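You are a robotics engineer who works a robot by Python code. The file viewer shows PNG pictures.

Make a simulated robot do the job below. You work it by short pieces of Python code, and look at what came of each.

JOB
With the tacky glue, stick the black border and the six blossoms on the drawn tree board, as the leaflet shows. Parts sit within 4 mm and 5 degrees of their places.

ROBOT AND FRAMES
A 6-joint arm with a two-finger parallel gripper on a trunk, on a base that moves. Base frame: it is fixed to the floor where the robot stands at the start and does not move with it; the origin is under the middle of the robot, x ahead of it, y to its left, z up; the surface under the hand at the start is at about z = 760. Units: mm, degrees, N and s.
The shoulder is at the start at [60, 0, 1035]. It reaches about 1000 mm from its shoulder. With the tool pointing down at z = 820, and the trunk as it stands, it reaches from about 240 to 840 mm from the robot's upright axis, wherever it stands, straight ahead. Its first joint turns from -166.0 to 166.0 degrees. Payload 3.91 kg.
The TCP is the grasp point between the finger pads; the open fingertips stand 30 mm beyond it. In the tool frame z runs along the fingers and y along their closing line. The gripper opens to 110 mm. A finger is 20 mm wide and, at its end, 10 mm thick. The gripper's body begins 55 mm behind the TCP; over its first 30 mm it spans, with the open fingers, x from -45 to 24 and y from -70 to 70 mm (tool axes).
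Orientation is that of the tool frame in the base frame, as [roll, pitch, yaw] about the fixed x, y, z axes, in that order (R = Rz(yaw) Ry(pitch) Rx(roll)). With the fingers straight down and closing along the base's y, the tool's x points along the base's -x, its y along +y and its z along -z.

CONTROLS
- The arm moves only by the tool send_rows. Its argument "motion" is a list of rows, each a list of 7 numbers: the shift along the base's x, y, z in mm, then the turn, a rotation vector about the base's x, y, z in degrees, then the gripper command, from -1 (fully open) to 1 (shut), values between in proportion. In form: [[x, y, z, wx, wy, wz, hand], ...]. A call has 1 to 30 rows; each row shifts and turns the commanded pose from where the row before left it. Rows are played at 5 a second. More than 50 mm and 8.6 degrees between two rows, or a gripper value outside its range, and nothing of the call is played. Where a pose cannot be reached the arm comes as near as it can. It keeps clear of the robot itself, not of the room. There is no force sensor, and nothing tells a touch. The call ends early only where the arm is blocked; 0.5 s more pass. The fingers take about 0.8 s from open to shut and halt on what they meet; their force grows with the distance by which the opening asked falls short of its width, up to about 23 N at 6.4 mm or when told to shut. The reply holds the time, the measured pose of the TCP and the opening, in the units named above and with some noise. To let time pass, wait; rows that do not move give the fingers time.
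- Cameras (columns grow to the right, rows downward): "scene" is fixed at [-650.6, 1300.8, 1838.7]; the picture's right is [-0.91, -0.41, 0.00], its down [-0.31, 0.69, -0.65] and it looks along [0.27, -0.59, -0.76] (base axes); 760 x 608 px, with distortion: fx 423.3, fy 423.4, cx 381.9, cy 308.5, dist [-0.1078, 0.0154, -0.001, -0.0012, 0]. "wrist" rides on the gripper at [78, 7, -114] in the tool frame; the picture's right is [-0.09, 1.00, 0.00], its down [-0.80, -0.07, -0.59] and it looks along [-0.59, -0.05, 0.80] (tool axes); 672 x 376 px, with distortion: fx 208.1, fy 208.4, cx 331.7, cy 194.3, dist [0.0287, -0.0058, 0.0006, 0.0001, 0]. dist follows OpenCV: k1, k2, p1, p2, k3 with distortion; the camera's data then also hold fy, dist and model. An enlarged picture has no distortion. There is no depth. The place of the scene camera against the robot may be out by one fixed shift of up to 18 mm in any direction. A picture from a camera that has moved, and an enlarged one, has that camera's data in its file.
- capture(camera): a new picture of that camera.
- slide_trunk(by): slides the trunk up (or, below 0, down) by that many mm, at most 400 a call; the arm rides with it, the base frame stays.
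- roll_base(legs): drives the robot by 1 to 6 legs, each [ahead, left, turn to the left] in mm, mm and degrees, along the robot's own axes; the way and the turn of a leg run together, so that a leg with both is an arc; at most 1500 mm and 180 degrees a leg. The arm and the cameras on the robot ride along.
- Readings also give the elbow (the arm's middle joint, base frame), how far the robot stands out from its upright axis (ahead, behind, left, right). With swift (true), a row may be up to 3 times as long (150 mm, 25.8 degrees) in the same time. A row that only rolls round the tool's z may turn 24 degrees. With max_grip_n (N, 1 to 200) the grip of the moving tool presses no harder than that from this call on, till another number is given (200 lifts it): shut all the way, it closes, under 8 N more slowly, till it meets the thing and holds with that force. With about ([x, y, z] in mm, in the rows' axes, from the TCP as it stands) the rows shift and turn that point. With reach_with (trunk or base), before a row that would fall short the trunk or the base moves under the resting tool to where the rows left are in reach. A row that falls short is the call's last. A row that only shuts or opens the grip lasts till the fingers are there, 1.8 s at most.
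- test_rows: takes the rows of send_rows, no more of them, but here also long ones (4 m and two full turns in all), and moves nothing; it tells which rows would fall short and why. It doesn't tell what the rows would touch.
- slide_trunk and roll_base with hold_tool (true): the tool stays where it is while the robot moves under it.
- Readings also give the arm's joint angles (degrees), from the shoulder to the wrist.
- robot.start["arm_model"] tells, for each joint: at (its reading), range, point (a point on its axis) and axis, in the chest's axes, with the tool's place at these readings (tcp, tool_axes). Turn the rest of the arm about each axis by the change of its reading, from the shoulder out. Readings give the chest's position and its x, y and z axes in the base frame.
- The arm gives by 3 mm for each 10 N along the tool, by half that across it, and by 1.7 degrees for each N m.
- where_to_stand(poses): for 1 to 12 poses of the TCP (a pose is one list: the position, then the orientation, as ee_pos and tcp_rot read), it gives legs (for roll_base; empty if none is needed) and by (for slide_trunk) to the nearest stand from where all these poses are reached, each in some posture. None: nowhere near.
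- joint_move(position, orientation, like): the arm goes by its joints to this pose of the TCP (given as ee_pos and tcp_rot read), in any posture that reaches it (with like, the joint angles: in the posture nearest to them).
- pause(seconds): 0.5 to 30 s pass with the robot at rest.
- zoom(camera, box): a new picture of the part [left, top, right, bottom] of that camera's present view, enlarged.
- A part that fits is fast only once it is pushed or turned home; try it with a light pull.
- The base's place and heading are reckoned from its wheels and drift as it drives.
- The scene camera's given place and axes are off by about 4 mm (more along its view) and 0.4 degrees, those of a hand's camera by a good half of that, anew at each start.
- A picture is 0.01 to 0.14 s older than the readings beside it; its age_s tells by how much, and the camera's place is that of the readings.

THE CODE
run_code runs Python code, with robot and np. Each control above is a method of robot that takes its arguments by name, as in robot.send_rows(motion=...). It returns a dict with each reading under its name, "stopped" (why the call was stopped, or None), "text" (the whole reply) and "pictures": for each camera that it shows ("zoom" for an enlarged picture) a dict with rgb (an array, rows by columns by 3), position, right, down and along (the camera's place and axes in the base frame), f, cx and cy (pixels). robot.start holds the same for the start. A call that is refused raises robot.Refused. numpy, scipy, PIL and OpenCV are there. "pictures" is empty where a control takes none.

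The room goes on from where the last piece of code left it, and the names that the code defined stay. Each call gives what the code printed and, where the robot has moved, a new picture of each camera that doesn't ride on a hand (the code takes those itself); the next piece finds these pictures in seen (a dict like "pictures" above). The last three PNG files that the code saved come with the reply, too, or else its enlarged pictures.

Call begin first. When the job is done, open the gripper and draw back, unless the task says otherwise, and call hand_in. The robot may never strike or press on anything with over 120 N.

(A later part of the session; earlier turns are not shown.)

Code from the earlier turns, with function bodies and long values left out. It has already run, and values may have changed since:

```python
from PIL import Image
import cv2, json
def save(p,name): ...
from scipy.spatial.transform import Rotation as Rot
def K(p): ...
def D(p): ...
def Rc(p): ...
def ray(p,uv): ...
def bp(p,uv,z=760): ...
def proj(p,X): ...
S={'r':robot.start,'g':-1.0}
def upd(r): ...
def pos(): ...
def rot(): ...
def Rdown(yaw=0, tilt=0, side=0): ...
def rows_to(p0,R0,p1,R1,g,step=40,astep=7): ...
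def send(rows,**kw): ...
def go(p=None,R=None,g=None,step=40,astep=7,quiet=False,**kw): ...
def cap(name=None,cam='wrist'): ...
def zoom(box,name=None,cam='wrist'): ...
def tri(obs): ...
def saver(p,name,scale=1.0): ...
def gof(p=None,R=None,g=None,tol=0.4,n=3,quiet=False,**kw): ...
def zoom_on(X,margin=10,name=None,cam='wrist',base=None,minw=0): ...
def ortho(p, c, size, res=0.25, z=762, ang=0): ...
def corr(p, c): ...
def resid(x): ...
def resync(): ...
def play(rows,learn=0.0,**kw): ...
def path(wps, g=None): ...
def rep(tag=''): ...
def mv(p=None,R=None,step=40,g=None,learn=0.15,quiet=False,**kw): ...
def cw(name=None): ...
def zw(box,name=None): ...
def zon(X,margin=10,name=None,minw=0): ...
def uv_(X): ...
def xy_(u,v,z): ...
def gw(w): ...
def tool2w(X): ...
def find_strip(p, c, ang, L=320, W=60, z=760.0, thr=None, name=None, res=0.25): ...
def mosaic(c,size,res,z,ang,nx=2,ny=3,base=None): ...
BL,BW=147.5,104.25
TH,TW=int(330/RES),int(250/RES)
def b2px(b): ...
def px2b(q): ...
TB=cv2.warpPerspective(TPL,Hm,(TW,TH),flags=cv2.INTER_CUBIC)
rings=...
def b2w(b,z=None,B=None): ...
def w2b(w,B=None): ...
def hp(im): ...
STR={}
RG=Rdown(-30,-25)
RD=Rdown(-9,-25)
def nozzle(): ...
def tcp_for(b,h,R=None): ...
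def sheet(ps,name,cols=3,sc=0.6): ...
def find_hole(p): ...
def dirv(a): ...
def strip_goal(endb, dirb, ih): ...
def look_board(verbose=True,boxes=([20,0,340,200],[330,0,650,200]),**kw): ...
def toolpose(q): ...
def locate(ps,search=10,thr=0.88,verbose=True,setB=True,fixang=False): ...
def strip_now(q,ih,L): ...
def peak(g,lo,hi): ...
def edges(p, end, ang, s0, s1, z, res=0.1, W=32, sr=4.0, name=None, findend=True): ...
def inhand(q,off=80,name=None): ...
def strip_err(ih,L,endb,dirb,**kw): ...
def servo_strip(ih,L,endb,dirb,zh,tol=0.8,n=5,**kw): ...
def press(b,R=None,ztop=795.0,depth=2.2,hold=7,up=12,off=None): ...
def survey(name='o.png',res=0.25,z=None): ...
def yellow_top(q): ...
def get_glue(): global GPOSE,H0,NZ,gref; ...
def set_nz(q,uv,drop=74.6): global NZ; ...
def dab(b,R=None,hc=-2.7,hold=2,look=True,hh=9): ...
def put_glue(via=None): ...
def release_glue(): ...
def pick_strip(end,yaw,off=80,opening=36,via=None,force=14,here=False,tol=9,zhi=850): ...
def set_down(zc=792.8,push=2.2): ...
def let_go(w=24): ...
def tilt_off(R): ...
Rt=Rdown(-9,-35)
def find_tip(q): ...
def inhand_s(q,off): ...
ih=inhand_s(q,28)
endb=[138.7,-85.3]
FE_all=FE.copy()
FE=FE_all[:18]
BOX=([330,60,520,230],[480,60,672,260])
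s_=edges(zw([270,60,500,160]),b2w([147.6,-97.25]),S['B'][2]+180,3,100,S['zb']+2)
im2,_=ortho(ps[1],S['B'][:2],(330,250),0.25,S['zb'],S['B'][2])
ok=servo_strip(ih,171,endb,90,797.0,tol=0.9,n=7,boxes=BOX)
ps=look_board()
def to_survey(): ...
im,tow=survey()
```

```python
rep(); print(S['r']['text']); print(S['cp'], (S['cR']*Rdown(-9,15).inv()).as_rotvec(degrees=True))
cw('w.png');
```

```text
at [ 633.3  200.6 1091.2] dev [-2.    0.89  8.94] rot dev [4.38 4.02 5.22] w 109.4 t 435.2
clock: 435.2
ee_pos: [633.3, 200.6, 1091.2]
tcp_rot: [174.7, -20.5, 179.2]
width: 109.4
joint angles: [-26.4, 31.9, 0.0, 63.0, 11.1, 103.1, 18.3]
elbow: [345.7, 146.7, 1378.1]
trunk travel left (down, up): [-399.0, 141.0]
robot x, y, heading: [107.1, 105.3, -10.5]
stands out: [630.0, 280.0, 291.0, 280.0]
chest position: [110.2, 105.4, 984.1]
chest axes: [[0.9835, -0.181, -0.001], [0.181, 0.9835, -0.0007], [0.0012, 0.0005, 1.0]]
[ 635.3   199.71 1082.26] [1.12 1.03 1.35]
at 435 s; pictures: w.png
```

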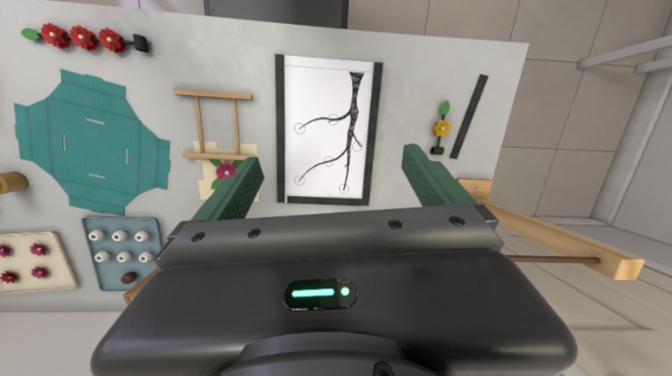

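```python
KNOWN=('clock','ee_pos','tcp_rot','width','joint angles','elbow','joints allow','trunk travel','robot x','stands out','chest')
def play(rows,learn=0.0,strict=True,**kw):
    r=None
    for i in range(0,len(rows),30):
        ch=[list(map(float,x)) for x in rows[i:i+30]]
        r=upd(robot.send_rows(motion=ch,**kw))
        for x in ch:
            S['cp']=S['cp']+np.array(x[:3]); S['cR']=Rot.from_rotvec(x[3:6],degrees=True)*S['cR']
        S['g']=ch[-1][6]
        extra=[l for l in r['text'].splitlines() if l.strip() and not l.startswith(KNOWN)]
        if extra: print('NOTE:',extra)
        if r.get('stopped'):
            resync()
            if strict and len(rows)>12: raise Exception('stopped')
            return r
        dp=np.linalg.norm(pos()-S['cp']); da=np.linalg.norm((rot()*S['cR'].inv()).as_rotvec(degrees=True))
        if dp>7 or da>2:
            rep('OUT OF SYNC'); print(r['text']); resync(); raise Exception('out of sync')
    if learn:
        S['cp']=S['cp']+learn*(pos()-S['cp'])
        S['cR']=Rot.from_rotvec(learn*(rot()*S['cR'].inv()).as_rotvec())*S['cR']
    return r
r=upd(robot.slide_trunk(by=-70,hold_tool=True)); resync(); print(r['text'])
Rt=Rdown(-9,-32)
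play(path([(xy_(540,280,1040),Rdown(-9,0),40),(xy_(560,260,900),Rdown(-9,-20),40),(b2w([139,-58],812)+tilt_off(Rt),Rt,35)],g=1.0)+[[0,0,0,0,0,0,1.0]],learn=0.5,max_grip_n=10); rep(); print(S['r']['joint angles'])
ps=look_board()
for y in (-58,2,60): press([139.6,y],Rt,off=tilt_off(Rt),ztop=796.5,depth=2.0); print(S['r']['joint angles'])
zoom([150,130,270,226],'z2.png',cam='scene');
```

```text
clock: 437.0
ee_pos: [633.4, 199.9, 1092.4]
tcp_rot: [174.7, -20.3, 179.4]
width: 109.4
joint angles: [-26.4, 30.3, 0.0, 53.9, 11.8, 113.5, 20.5]
elbow: [337.0, 140.9, 1312.7]
trunk travel left (down, up): [-329.0, 211.0]
robot x, y, heading: [107.1, 105.4, -10.5]
stands out: [631.0, 280.0, 293.0, 280.0]
chest position: [109.6, 104.4, 913.2]
chest axes: [[0.9835, -0.1809, -0.001], [0.1809, 0.9835, -0.0007], [0.0011, 0.0005, 1.0]]
 at [724.3 133.7 808.7] dev [ 0.03  1.07 -1.41] rot dev [-0.03  0.06  0.02] w 45.6 t 440.5
[-20.6, 40.0, 0.0, 105.7, -69.2, 10.7, 85.3]
board [612.43 210.29 -10.21 761.1 ] change [ 6.39 -1.67  0.  ] n 2 med/max res 0.05 0.05
press [139.6, -58] at [137.73 -58.43] z 797.8 dev 3.2 t 445.6
[-20.6, 40.6, 0.0, 103.9, -62.9, 11.2, 78.8]
press [139.6, 2] at [141.01   1.81] z 797.3 dev 2.8 t 449.6
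[-28.0, 42.5, 0.0, 99.7, -57.8, 16.2, 79.7]
press [139.6, 60] at [139.86  60.64] z 796.4 dev 2.0 t 453.8
[-34.5, 44.7, 0.0, 94.2, -51.9, 21.4, 78.7]
at 455 s; pictures: scene, z2.png
```

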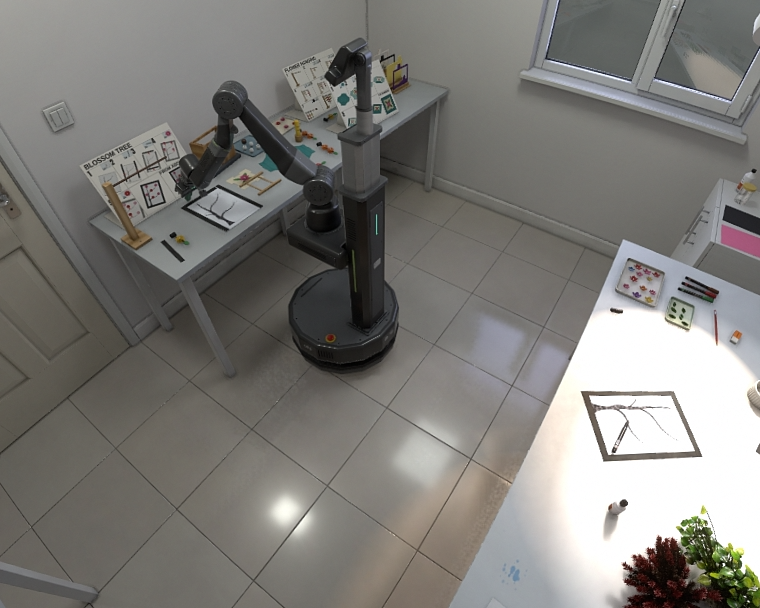

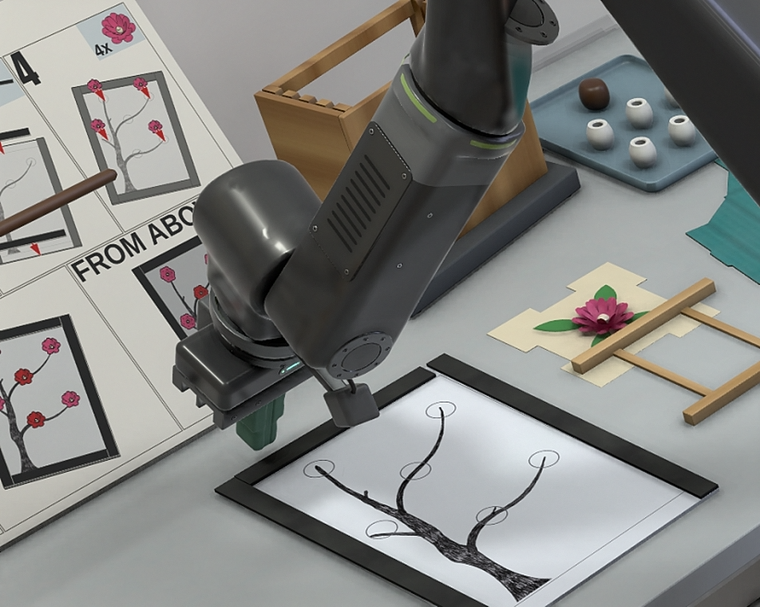

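```python
play(path([(b2w([60,0],860),Rdown(-9,-20),35)]),learn=0.2)
def glue_out():
    q=get_glue()
    play(path([([600,-380,930],RG,30),(b2w([-60,-30],885),RD,45)])+[[0,0,0,0,0,0,1.0]],learn=0.2)
    g=zw([300,85,356,135],'z1.png'); look_board(); print(S['r']['joint angles']); return g
play(path([(xy_(600,100,1000),Rdown(-15,-15),45)],g=gw(46)),learn=0.2)
g7b=glue_out()
```

```text
tube (array([ 616.39, -430.29]), 22.95) [-1.06  0.87]
gripped at [ 614.4 -427.8  843.1] dev [-0.14  1.13  1.8 ] rot dev [ 0.03 -0.13 -0.06] w 23.7 t 465.4
 at [ 612.8 -427.3  892.7] dev [-1.74  1.63  0.4 ] rot dev [ 0.03 -0.13 -0.06] w 22.9 t 467.2
hole (array([ 615.39, -429.17]), 16.875979614257812, 16.961283874511718)
board [609.04 208.82 -10.12 760.26] change [-3.39 -1.47  0.09] n 8 med/max res 0.11 0.26
[-41.0, 16.2, 0.0, 120.5, -35.0, 27.9, 68.8]
at 472 s; pictures: scene, z1.png
```

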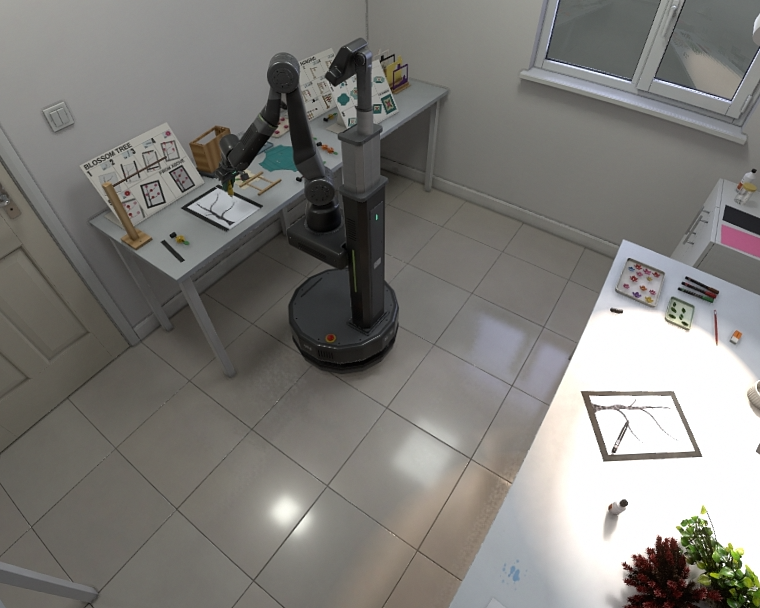

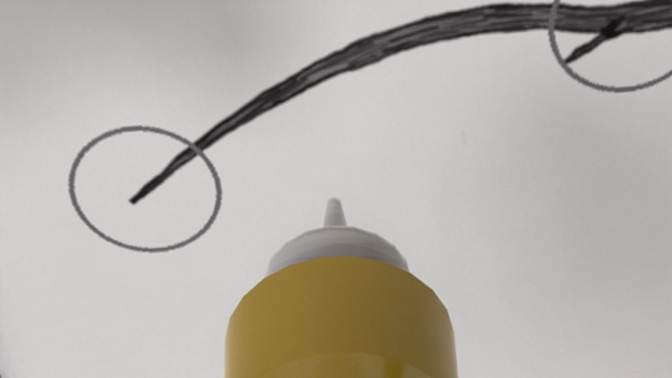

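```python
set_nz(g7b,[334.5,200],75.0)
play(path([(tcp_for([-138.8,68],25),RD,40)]))
out=[dab([-138.8,y]) for y in (68,23,-23,-68)]; print(S['r']['joint angles'])
sheet(out,'o.png',2)
e=put_glue(via=[(tcp_for([-60,-90],70),RD,40)])
```

```text
NZ [27.34  0.58 69.99] [  4.7   -0.01 -75.  ]
dab [-138.8, 68] corr [0.87 1.35] at [-137.13   68.39] h -1.3 t 474.6
dab [-138.8, 23] corr [-0.82 -1.46] at [-141.2    22.96] h -1.4 t 477.5
dab [-138.8, -23] corr [ 0.14 -0.48] at [-140.24  -21.99] h -1.4 t 480.5
dab [-138.8, -68] corr [ 1.8 -0.2] at [-136.14  -67.99] h -1.3 t 483.5
[-41.7, 11.9, 0.0, 139.3, -60.9, 18.2, 97.2]
hole (array([ 617.55, -431.09]), 17.0568546295166, 17.090045928955078) [ 2.16 -1.92]
above [ 0.14  1.62 10.6 ]
seated [ 0.04 -1.38  3.6 ]
at 491 s; pictures: scene, o.png, seat.png
```

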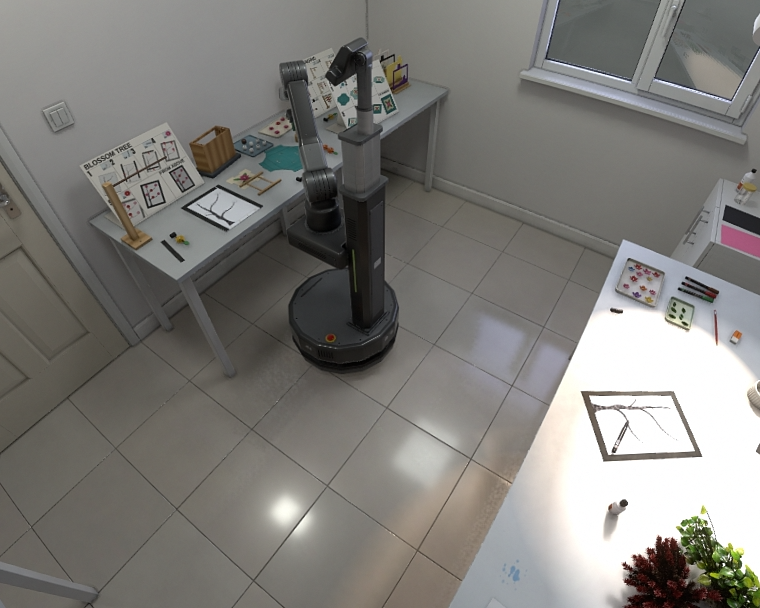

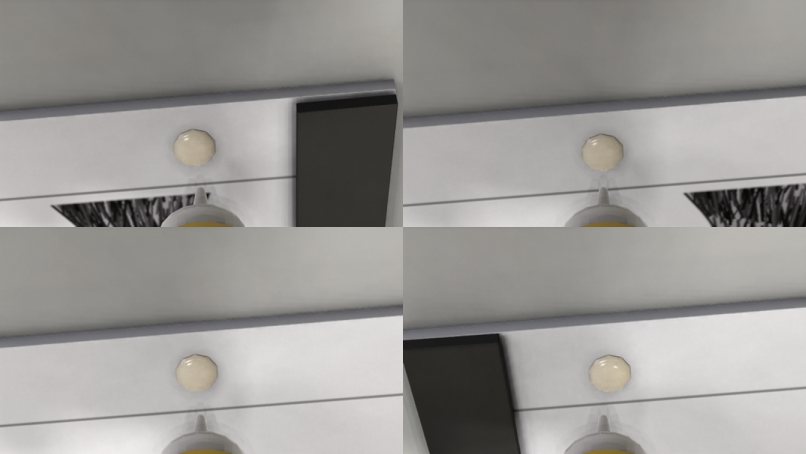

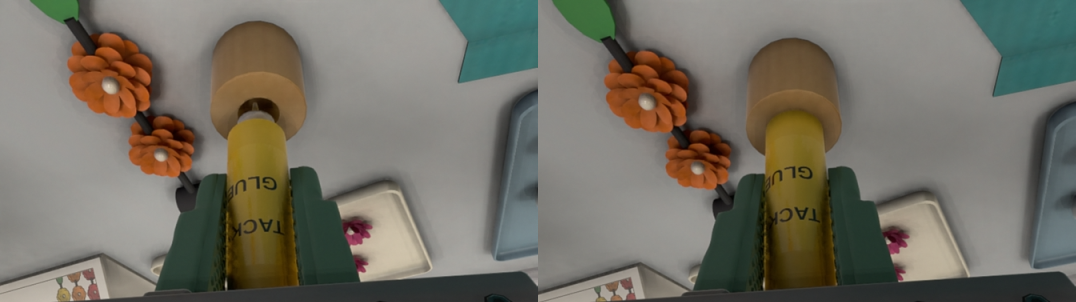

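```python
def pearl(q):
    im,tow=ortho(q,PEARL,(24,24),0.12,783,0); a=cv2.GaussianBlur(im.astype(np.float32),(0,0),2)
    m=(a[...,2]>0.62*a[...,0])&(a[...,0]>90)&(np.hypot(*(np.mgrid[0:200,0:200]-100))<85)
    n,lab,st,ce=cv2.connectedComponentsWithStats(m.astype(np.uint8)); k=1+np.argmax(st[1:,4]); return tow(*ce[k])
PEARL=bp(gref,[[135,126]],783)[:2]
def seat_err(q):
    return (pearl(q)-toolpose(q)[0][:2])-(pearl(gref)-toolpose(gref)[0][:2]), toolpose(q)[0][2]-toolpose(gref)[0][2]
q=zw([270,60,400,220]); print(seat_err(q))
play([[0,0,4,0,0,0,1.0],[0,0,4,0,0,0,1.0],[0,0,0,0,0,0,1.0]])
for i in range(4):
    q=zw([270,60,400,220]); d,h=seat_err(q); print(d,h)
    if np.linalg.norm(d)<0.8: break
    play([[d[0]*0.85,d[1]*0.85,0,0,0,0,1.0],[0,0,0,0,0,0,1.0]])
play([[0,0,-3,0,0,0,1.0]]*2+[[0,0,-1.7,0,0,0,1.0]]*2+[[0,0,0,0,0,0,1.0]]); rep()
q=zw([270,60,400,220]); print(seat_err(q)); sheet([q,gref],'seat.png',2,0.8)
```

```text
(array([-2.11,  2.66]), np.float64(4.888064672772316))
[-2.25  2.45] 8.192082978182953
[-0.69 -0.56] 10.112612949046138
[-0.85  1.45] 7.81222408846611
[ 0.96 -1.2 ] 9.483160750116667
 at [ 614.3 -428.6  842.1] dev [0.23 0.28 0.54] rot dev [ 0.02 -0.13  0.05] w 23.4 t 494.9
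(array([-0.79,  1.55]), np.float64(-1.4551473856055281))
at 495 s; pictures: scene, seat.png
```

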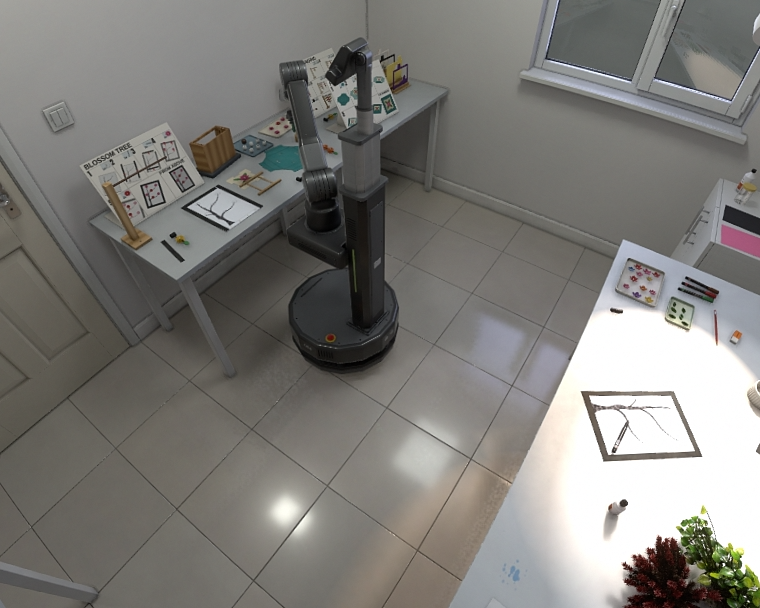

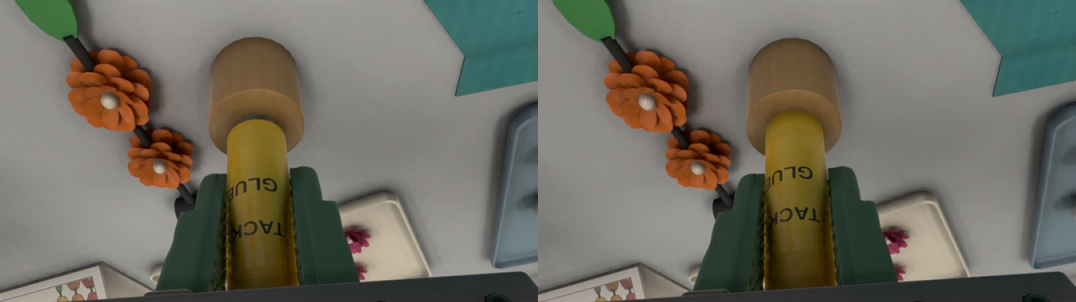

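```python
q=zw([305,95,355,135],'z1.png')
print(proj(q,[[616.8,-429.8,790]]))
zoom([283,115,313,145],'z2.png',cam='scene');
```

```text
[329.4  330.72]
at 495 s; pictures: z1.png, z2.png
```

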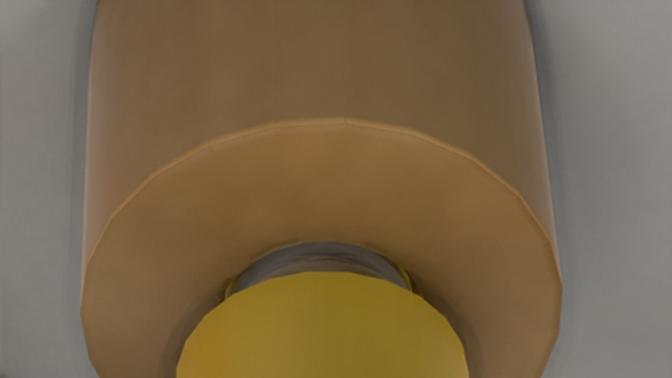

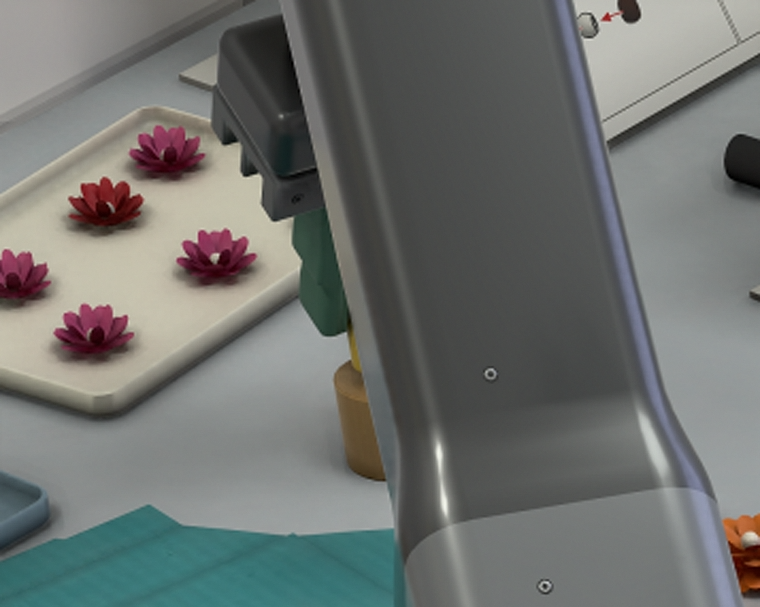

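```python
play([[0,0,-1.5,0,0,0,1.0]]*3+[[0,0,0,0,0,0,1.0]]); rep()
q=zw([270,60,400,220]); print(seat_err(q)); sheet([q,gref],'seat.png',2,0.8)
q=zw([305,95,355,135],'z1.png')
```

```text
at [ 615.2 -428.3  837.4] dev [1.13 0.58 0.34] rot dev [ 0.02 -0.13  0.05] w 23.4 t 495.8
(array([-0.75,  1.04]), np.float64(-5.2535137870925155))
at 496 s; pictures: scene, seat.png, z1.png
```

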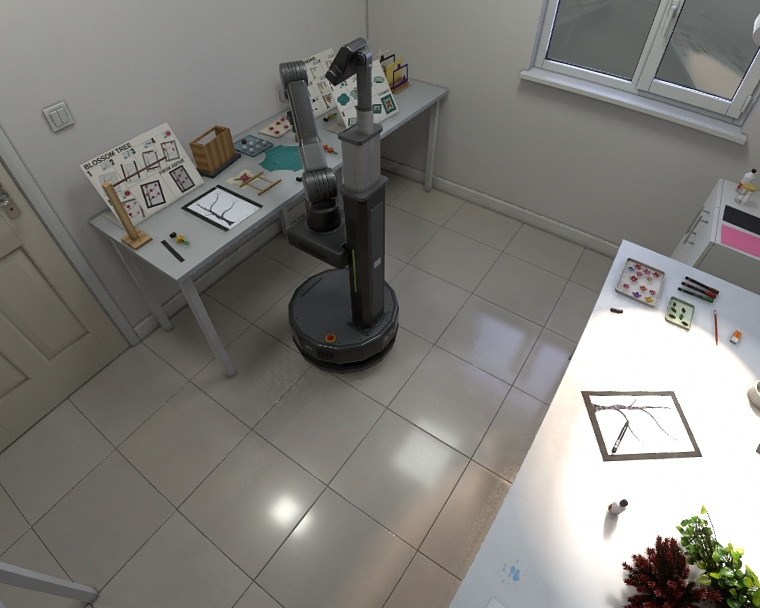

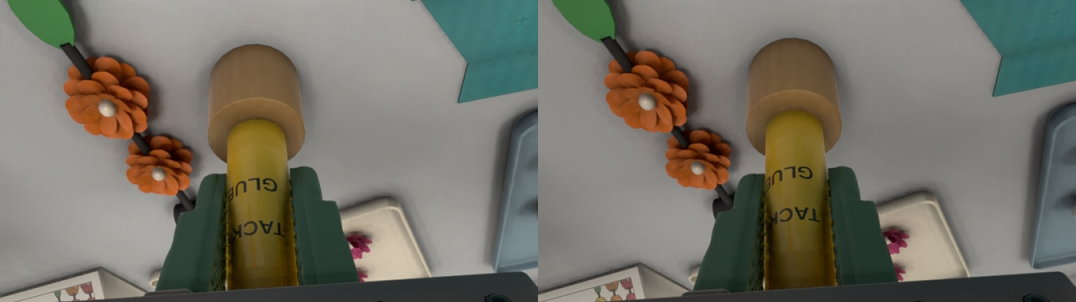

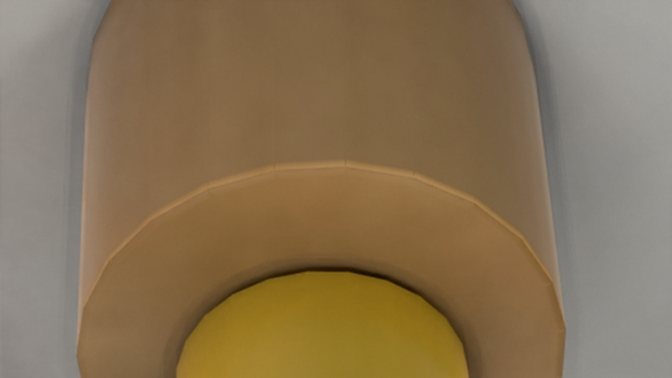

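```python
release_glue()
q=pick_strip(STR['S2']['B'],STR['S2']['ang'],off=70,opening=31,via=[([560,-200,930],Rdown(-20,-10),48),(xy_(500,400,880),Rdown(-19),48)],zhi=850)
ih=inhand(q,70); print(ih)
assert abs(ih['w']-17.6)<0.8 and abs(ih['ang'])<1.5
endb=[-138.7,85.7]
xy,yw=strip_goal(endb,-90,ih)
play(path([(S['cp']+[0,0,25],None,30),(xy_(470,400,845),Rdown(-60),45),([*xy,825],Rdown(yw),35),([*xy,801],Rdown(yw),12)])+[[0,0,0,0,0,0,1.0]],learn=0.2); rep(); print(S['r']['joint angles'])
BOX=([330,20,520,200],[480,20,672,260])
ps=look_board(boxes=BOX)
e=strip_err(ih,171,endb,-90,boxes=BOX)
q=zw([200,0,480,215],'z1.png')
```

```text
seen end [528.6  547.65] was [527.92 546.42] ang -19.50 w 17.664536 rms 0.012349912762196455
down at [594.7 523.4 789.8] dev [ 0.12 -0.88  1.  ] rot dev [-0.03 -0.09 -0.1 ] w 31.8 t 506.2
shut at [594.4 523.1 789.8] dev [-0.18 -1.18  1.  ] rot dev [-0.03 -0.09 -0.2 ] w 17.2 t 507.2
up at [594.3 522.4 822. ] dev [-0.28 -1.88  1.2 ] rot dev [-0.03 -0.09 -0.2 ] w 17.3 t 508.4
{'B': array([-70.48,   0.43]), 'ang': np.float64(0.027361189695975043), 'w': np.float32(17.443941), 'w0': np.float32(17.456835), 'w1': np.float32(17.408018), 'rms': np.float64(0.005634451952830252), 'n': 18}
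 at [475.2 249.  801.1] dev [ 0.61 -1.2   0.08] rot dev [-0.17 -0.05  0.17] w 17.3 t 511.7
[-48.2, 27.2, 0.0, 114.3, -0.1, 38.6, 137.8]
board [605.89 210.09 -10.06 760.65] change [-2.89 -1.05  0.03] n 14 med/max res 0.06 0.21
  err ends [ 2.45 -0.34  3.   -0.34] h [10.5  11.24] z 801.4 t 511.7
at 512 s; pictures: scene, glue.png, z1.png
```

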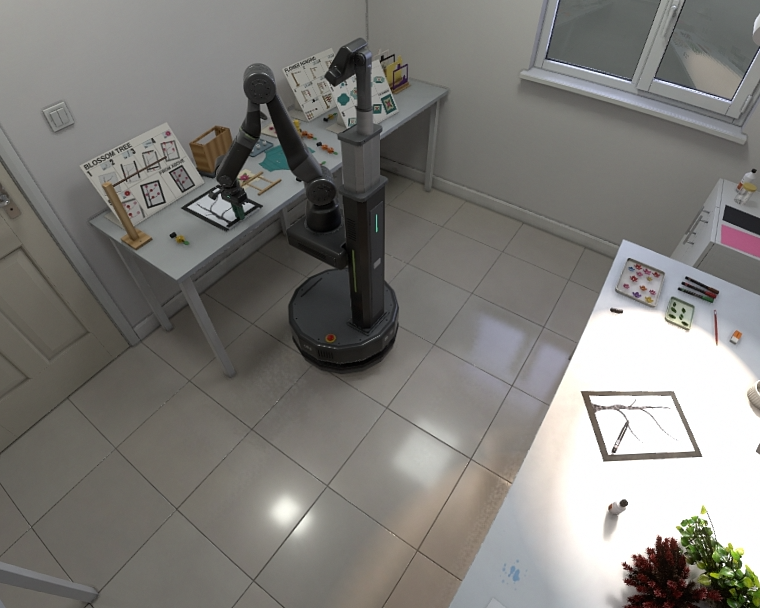

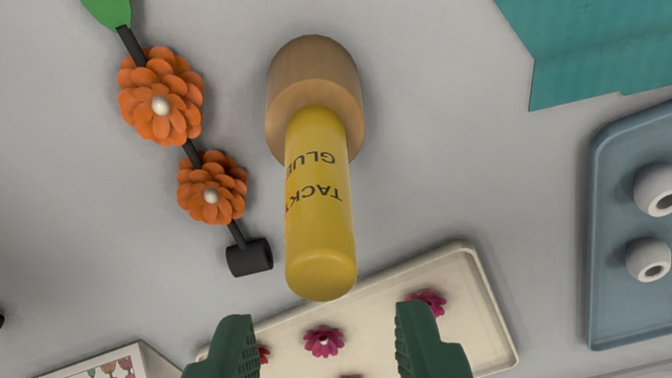

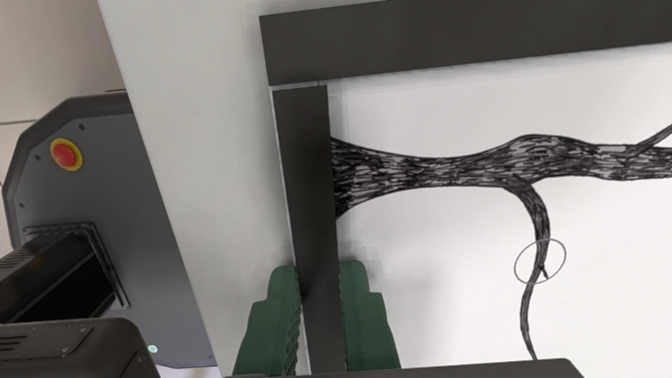

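```python
ok=servo_strip(ih,171,endb,-90,797.0,tol=0.65,n=8,boxes=BOX); print(ok)
if ok:
    set_down(793.0); e=strip_err(ih,171,endb,-90,boxes=BOX)
q=zw([270,10,380,100],'z1.png'); zoom([205,185,285,249],'z2.png',cam='scene');
```

```text
err ends [ 2.44 -0.38  3.03 -0.38] h [10.49 11.22] z 801.4 t 511.7
  err ends [ 0.25 -0.32 -0.58 -0.31] h [7.4  8.09] z 798.5 t 512.3
True
down at [473.3 252.3 794.6] dev [1.31 1.38 3.8 ] rot dev [-0.06  0.03 -0.13] w 17.3 t 513.8
  err ends [-0.05  0.77 -0.76  0.77] h [3.75 4.12] z 794.1 t 513.8
at 514 s; pictures: scene, z1.png, z2.png
```

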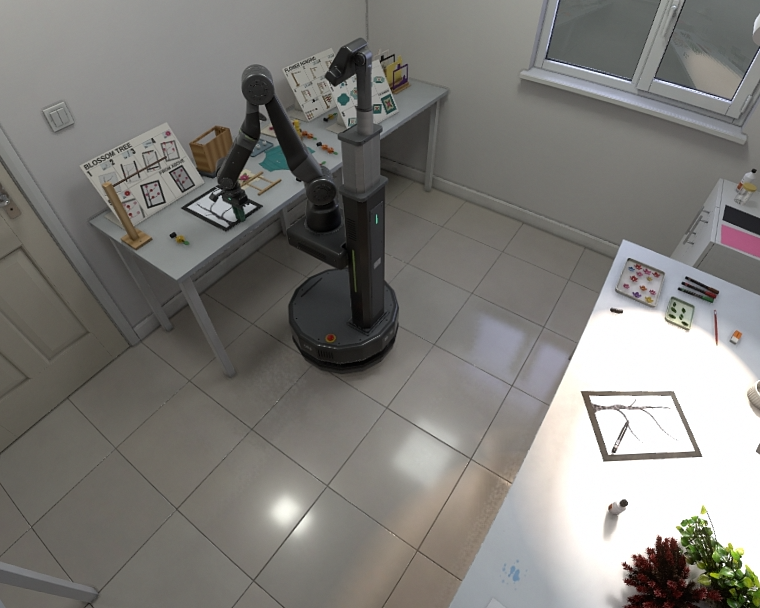

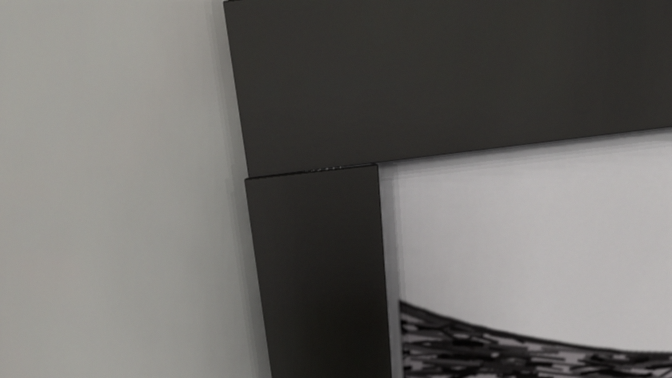

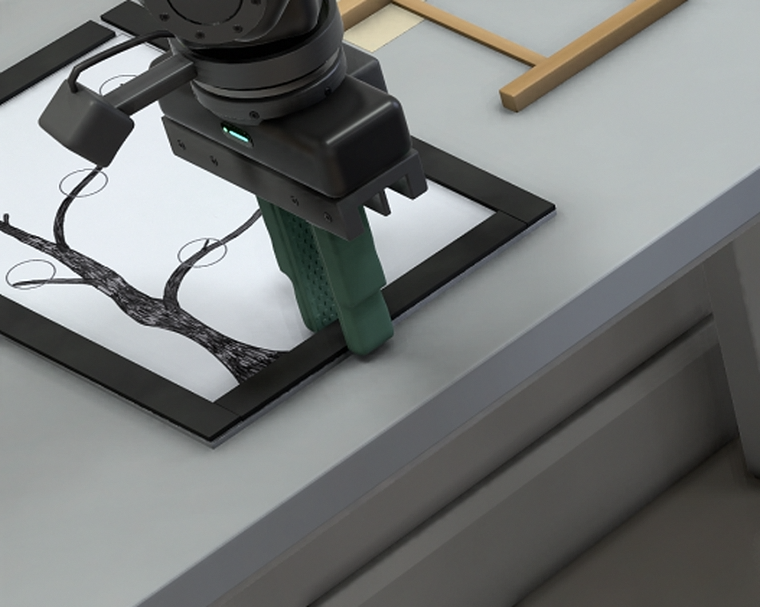

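```python
play([[0.9,0.5,0,0,0,0,1.0]])
let_go()
play([[0,0,0,0,0,0,1.0]],max_grip_n=10)
ps=look_board(boxes=BOX)
Rb=Rdown(S['B'][2]-90)
for y in (58,0,-58): press([-139.0,y],Rb,ztop=795.6,depth=2.0)
def to_survey():
    play(path([(S['cp']+[0,0,50],None,35),(xy_(520,310,950),Rdown(-9,-5),40),(xy_(540,310,1060),Rdown(-9,5),40),(xy_(590,310,1070),Rdown(-9,12),40)],g=-1),learn=0.2); upd(robot.pause(seconds=0.5))
to_survey(); im,tow=survey()
```

```text
open at [471.9 250.4 797.8] dev [-0.99 -1.02  1.  ] rot dev [-0.11 -0.26 -0.13] w 23.9 t 516.8
board [605.67 209.95 -10.29 760.76] change [-2.11 -0.67 -0.13] n 18 med/max res 0.13 8.81
press [-139.0, 58] at [-139.28   58.61] z 795.4 dev 1.5 t 522.5
press [-139.0, 0] at [-139.44    0.14] z 795.5 dev 1.8 t 526.9
press [-139.0, -58] at [-138.87  -59.52] z 796.4 dev 2.6 t 531.7
board [607.94 212.18 -10.31 760.13] change [ 2.28  2.23 -0.02] n 12 med/max res 0.09 0.23
at 538 s; pictures: scene, o.png
```

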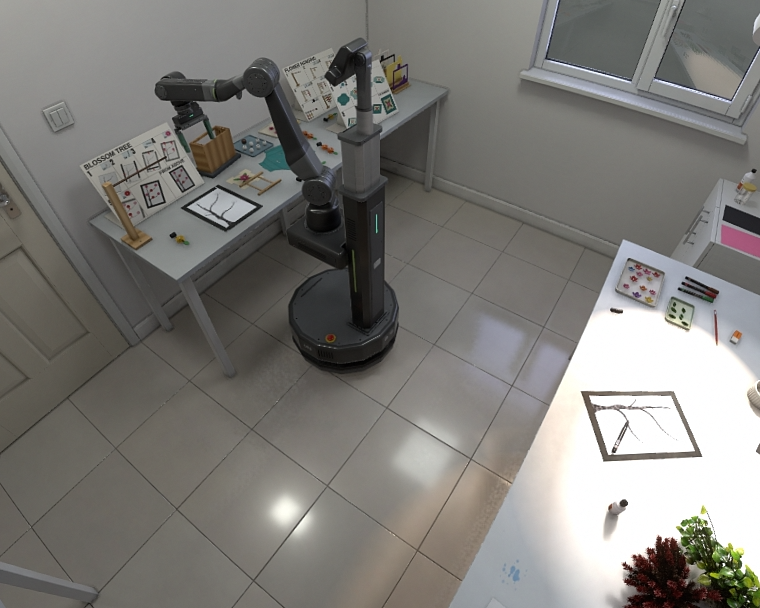

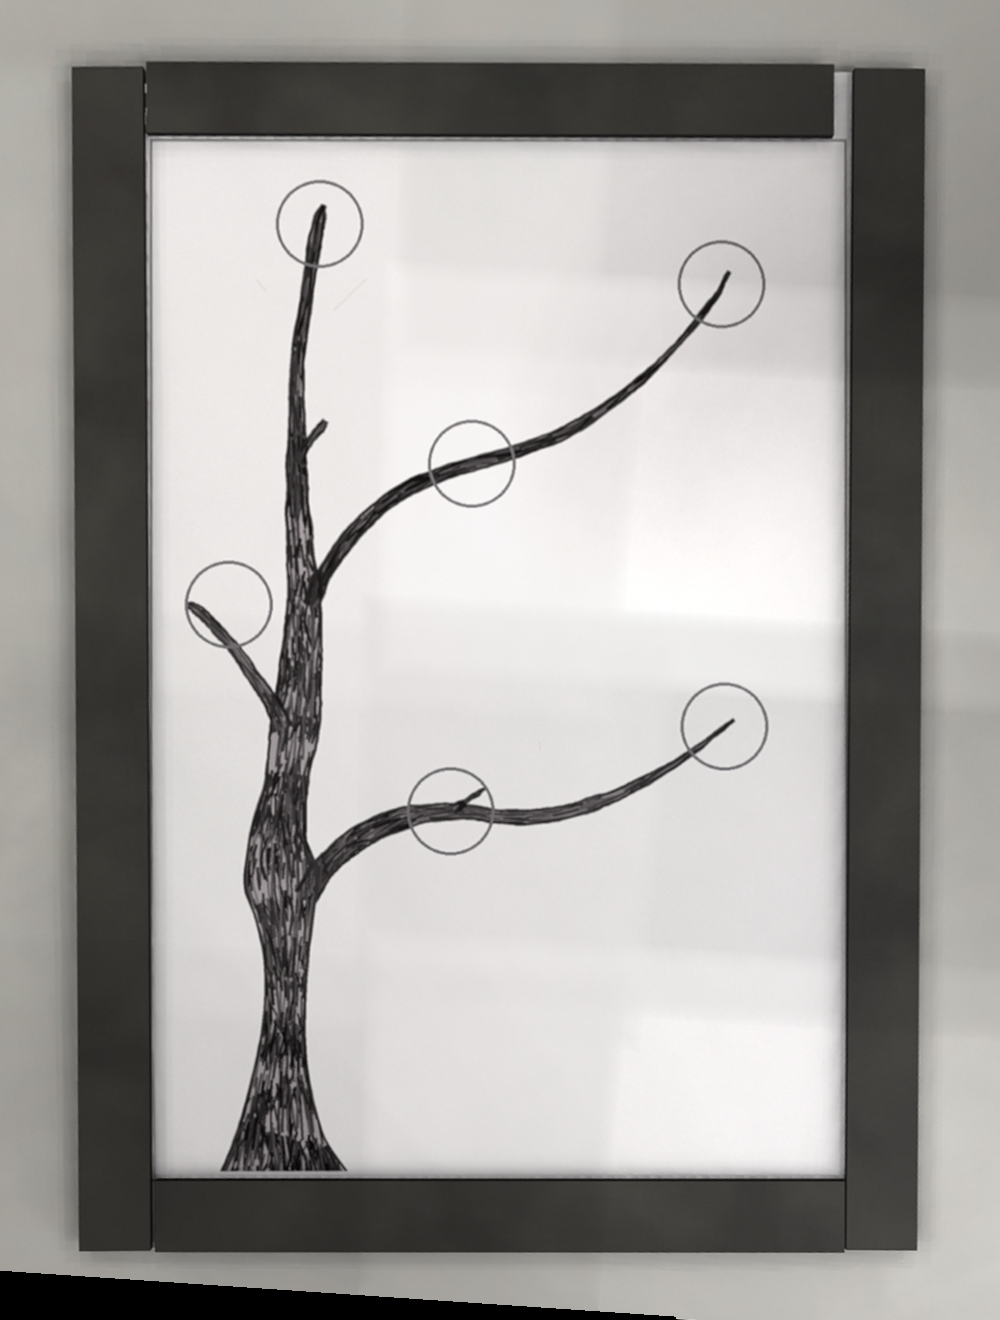

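```python
play(path([(xy_(560,250,1060),Rdown(-10,-10),40),(xy_(640,250,930),Rdown(-10,-25),35)]),learn=0.2); upd(robot.pause(seconds=0.5))
p=cw('w.png')
```

```text
at 541 s; pictures: scene, w.png
```

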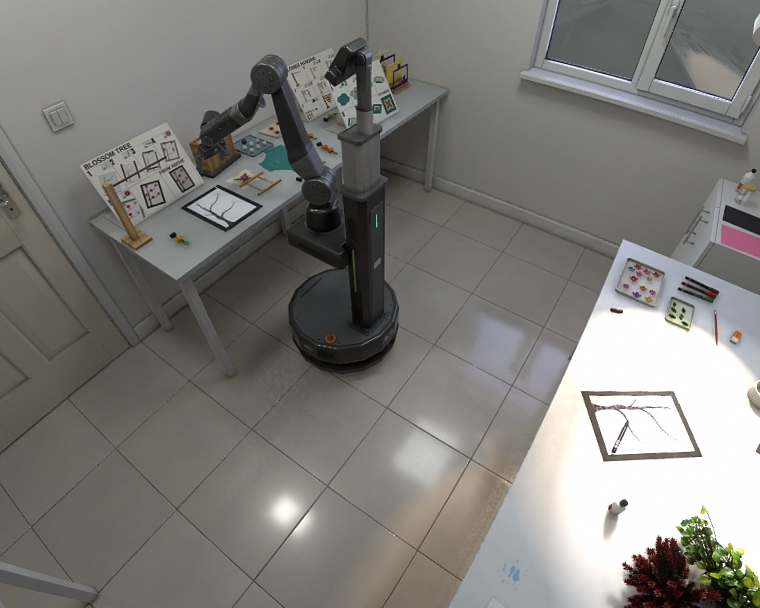

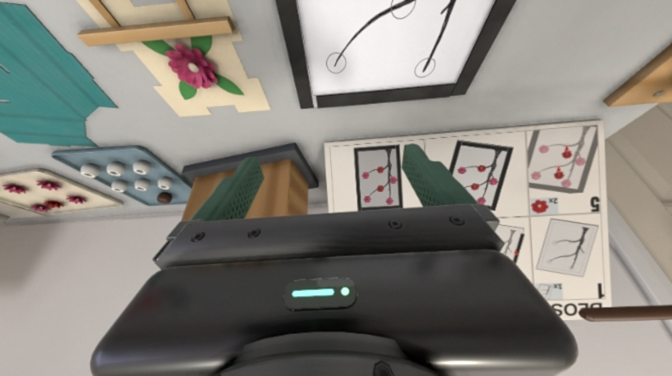

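```python
play(path([(xy_(665,262,925),Rdown(-8,-40),30)]),learn=0.2); upd(robot.pause(seconds=0.5)); print(S['r']['joint angles'])
p=cw('w.png')
c=proj(p,xy_(803,295,828)); print(c)
lq=zw([c[0]-50,c[1]-42,c[0]+50,c[1]+42],'z1.png')
```

```text
[-24.4, 25.3, 0.0, 107.8, -57.4, 16.6, 73.4]
[352.95 146.08]
at 543 s; pictures: scene, w.png, z1.png
```

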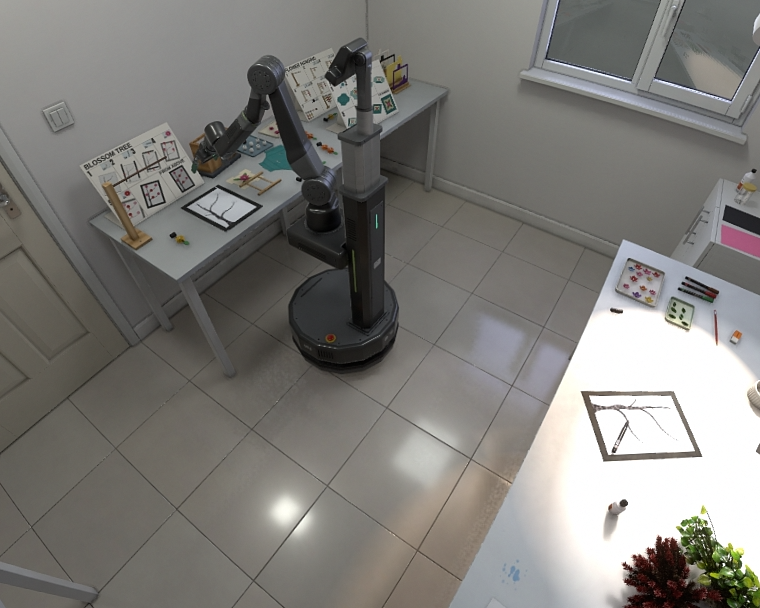

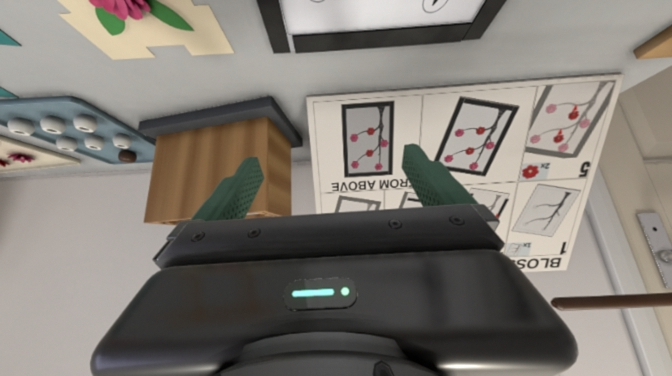

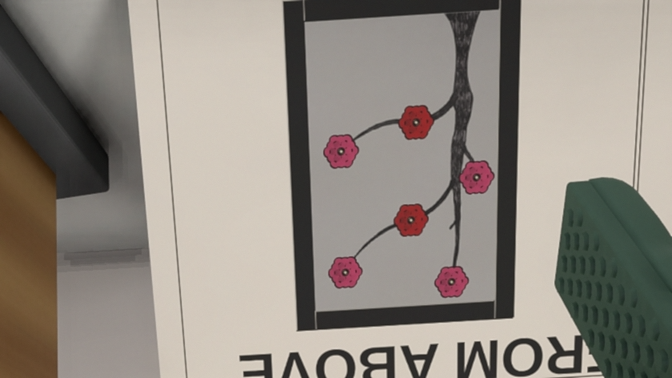

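```python
la=zw([330,95,405,140],'z1.png'); lb=zw([330,135,405,180],'z2.png')
def toimg(src,uv,dst): return proj(dst,np.array(src['position'])+ray(src,uv)*300)
print(toimg(lq,[[297,331],[514,318]],lb),toimg(lq,[[284,1],[521,-10]],la))
```

```text
[[141.61 357.78]
 [544.73 333.63]] [[116.89  77.09]
 [559.54  56.54]]
at 543 s; pictures: z1.png, z2.png
```

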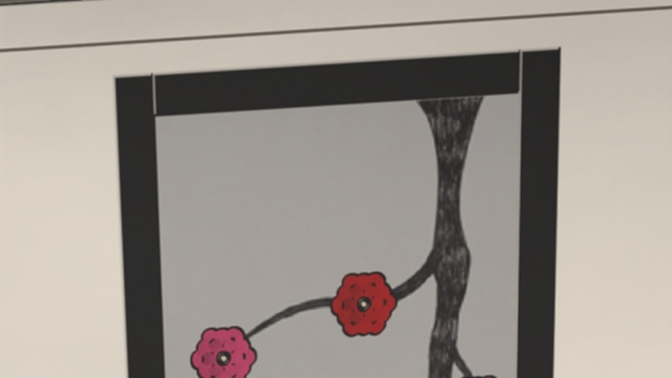

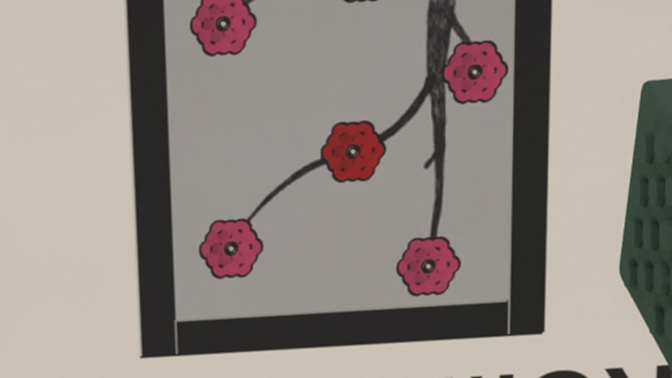

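```python
cs=np.vstack([toimg(la,[[115.5,77.5],[560.5,47.5]],lb),[[544,332],[142,357]]])
Hl=cv2.getPerspectiveTransform(np.float32(cs),np.float32(b2px([[-BL,-BW],[-BL,BW],[BL,BW],[BL,-BW]])))
cen=np.vstack([[[428,266.5],[230.5,248.5],[475,72],[223,24],[353,151.5]],toimg(la,[[363.5,304]],lb)])
LC=px2b(cv2.perspectiveTransform(np.float32([cen]),Hl)[0]); print(np.c_[LC,rings,LC-rings])
W=cv2.warpPerspective(lb['rgb'].astype(np.uint8),Hl,(TW,TH),flags=cv2.INTER_CUBIC)
Image.fromarray(W[:760]).save('o.png')
```

```text
[[109.55  44.05 109.34  44.85   0.21  -0.8 ]
 [ 93.92 -56.77  94.28 -56.17  -0.35  -0.6 ]
 [ 13.79  66.92  13.74  67.68   0.05  -0.76]
 [-17.11 -57.44 -16.82 -56.72  -0.29  -0.72]
 [ 48.96   6.1   49.16   6.69  -0.2   -0.6 ]
 [-38.12  11.5  -38.06  12.07  -0.06  -0.56]]
at 543 s; pictures: o.png
```

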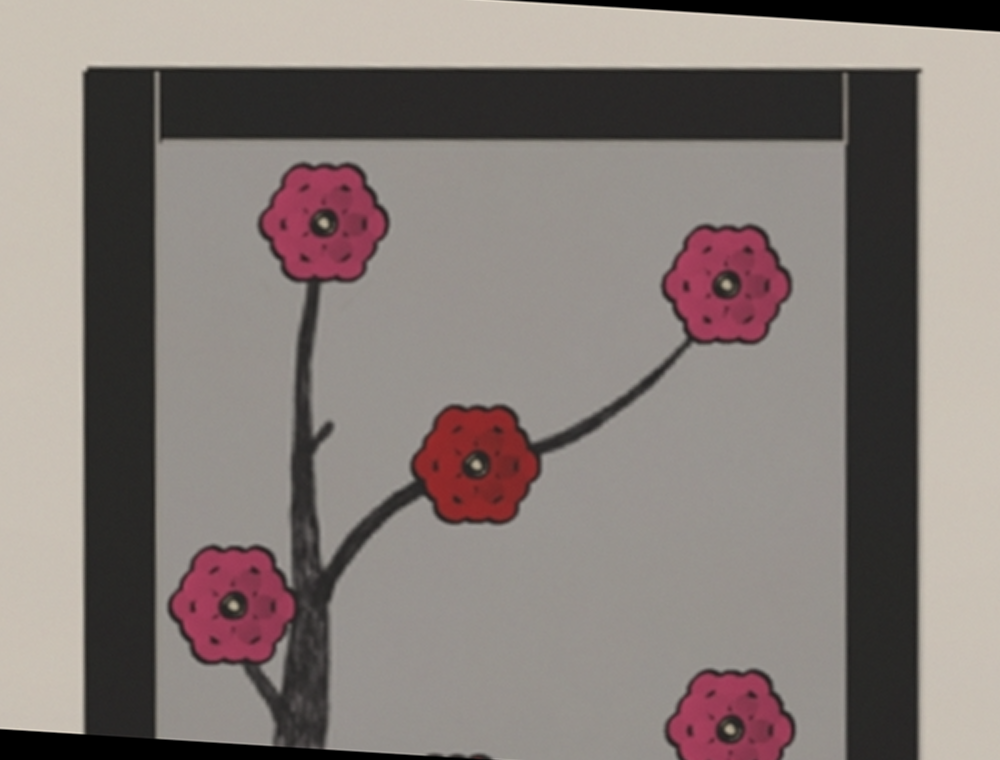

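```python
play(path([(xy_(600,200,1030),Rdown(-10,-20),35),(xy_(720,-200,1030),Rdown(-40,-25),45)]),learn=0.2); upd(robot.pause(seconds=0.5)); rep(); print(S['r']['joint angles'])
t1=cw('w1.png')
TC=xy_(860,-370,765)
t1z=zon([TC+[60,60,0],TC+[-60,-60,0],TC+[60,-60,0],TC+[-60,60,0]],12,'z1.png')
play(path([(xy_(735,-330,1090),Rdown(-15,-25),35)]),learn=0.2); upd(robot.pause(seconds=0.5)); rep(); print(S['r']['joint angles'])
t2=cw('w2.png')
t2z=zon([TC+[60,60,0],TC+[-60,-60,0],TC+[60,-60,0],TC+[-60,60,0]],12)
```

```text
at [ 675.5 -324.8 1031. ] dev [2.31 0.59 0.8 ] rot dev [-0.    0.    0.08] w 110.1 t 547.1
[22.4, 35.6, 0.0, 59.1, -3.5, 60.4, 8.1]
 at [ 665.2 -455.  1091.7] dev [0.64 0.88 1.68] rot dev [ 0.09 -0.23 -0.09] w 110.1 t 549.1
[36.0, 51.1, 0.0, 20.0, 12.9, 87.2, -29.4]
at 549 s; pictures: scene, w1.png, z1.png, w2.png
```

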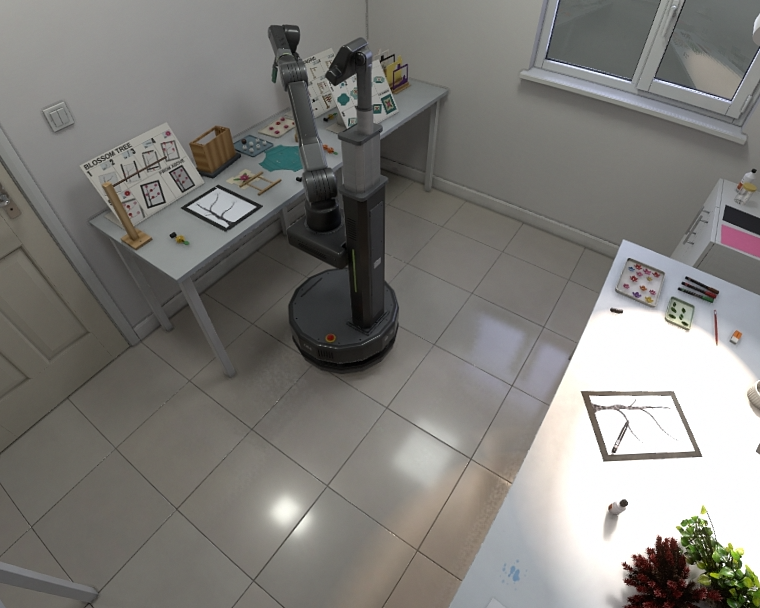

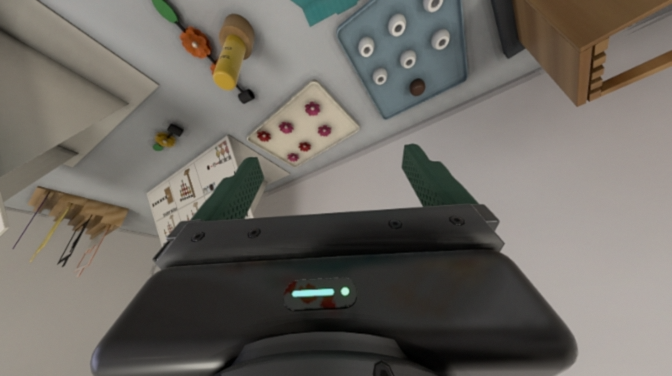

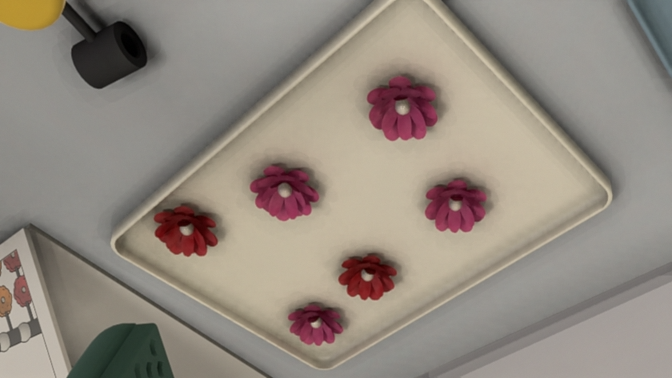

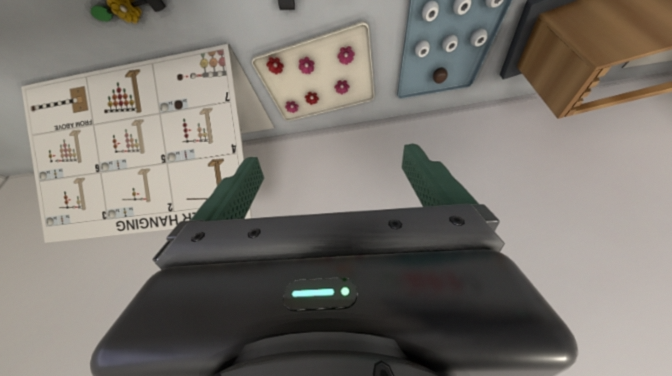

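```python
b1=[[402,106],[455,204],[284,190],[316,322],[367,275],[186,229]]
b2=[[346,55],[342,87],[306,65],[291,106],[311,98],[275,65]]
for a_,b_ in zip(b1,b2):
    X,e=tri([(t1z,a_),(t2,b_)]); print(uv_(X),e, uv_(bp(t1z,[a_],770)))
print('tray',uv_(bp(t2,[[252,58],[367,22],[374,98],[286,118]],768)))
print('table back edge',uv_(bp(t2,[[250,143],[450,112]],760)),uv_(bp(t1,[[290,183],[535,72]],760)))
print('FH bottom',uv_(bp(t2,[[228,43],[22,86]],763)),'foot',uv_(bp(t2,[[274,128]],760)),'top',uv_(bp(t2,[[45,241]],1027)))
ps_=cap(cam='scene')
print('wall/floor',uv_(bp(ps_,[[200,298],[260,255],[305,220]],0)))
zoom([130,190,380,390],'z1.png',cam='scene'); save(t2z,'z2.png')
```

```text
[ 832.66 -304.66  770.46] [1.34 1.34] [ 831.38 -304.76  770.  ]
[ 890.44 -318.68  770.67] [1.5 1.5] [ 889.09 -318.84  770.  ]
[ 837.17 -378.26  769.39] [0.89 0.89] [ 835.75 -377.64  770.  ]
[ 917.83 -434.63  766.53] [0.3 0.3] [ 914.41 -431.44  770.  ]
[ 905.54 -386.49  767.36] [0.99 0.99] [ 902.06 -384.26  770.  ]
[ 826.6  -432.91  770.47] [0.81 0.81] [ 825.95 -433.12  770.  ]
tray [[ 810.5  -468.28  768.  ]
 [ 793.86 -267.08  768.  ]
 [ 932.55 -253.6   768.  ]
 [ 946.04 -456.31  768.  ]]
table back edge [[1013.91 -583.04  760.  ]
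 [1014.33  -71.9   760.  ]] [[1009.81 -535.    760.  ]
 [1002.6    38.24  760.  ]]
FH bottom [[ 784.22 -497.49  763.  ]
 [ 785.65 -914.44  763.  ]] foot [ 976.37 -499.24  760.  ] top [ 916.11 -880.98 1027.  ]
wall/floor [[ 966.15  409.09   -0.  ]
 [ 938.18  -67.38    0.  ]
 [ 939.16 -509.49    0.  ]]
at 549 s; pictures: z1.png, z2.png
```

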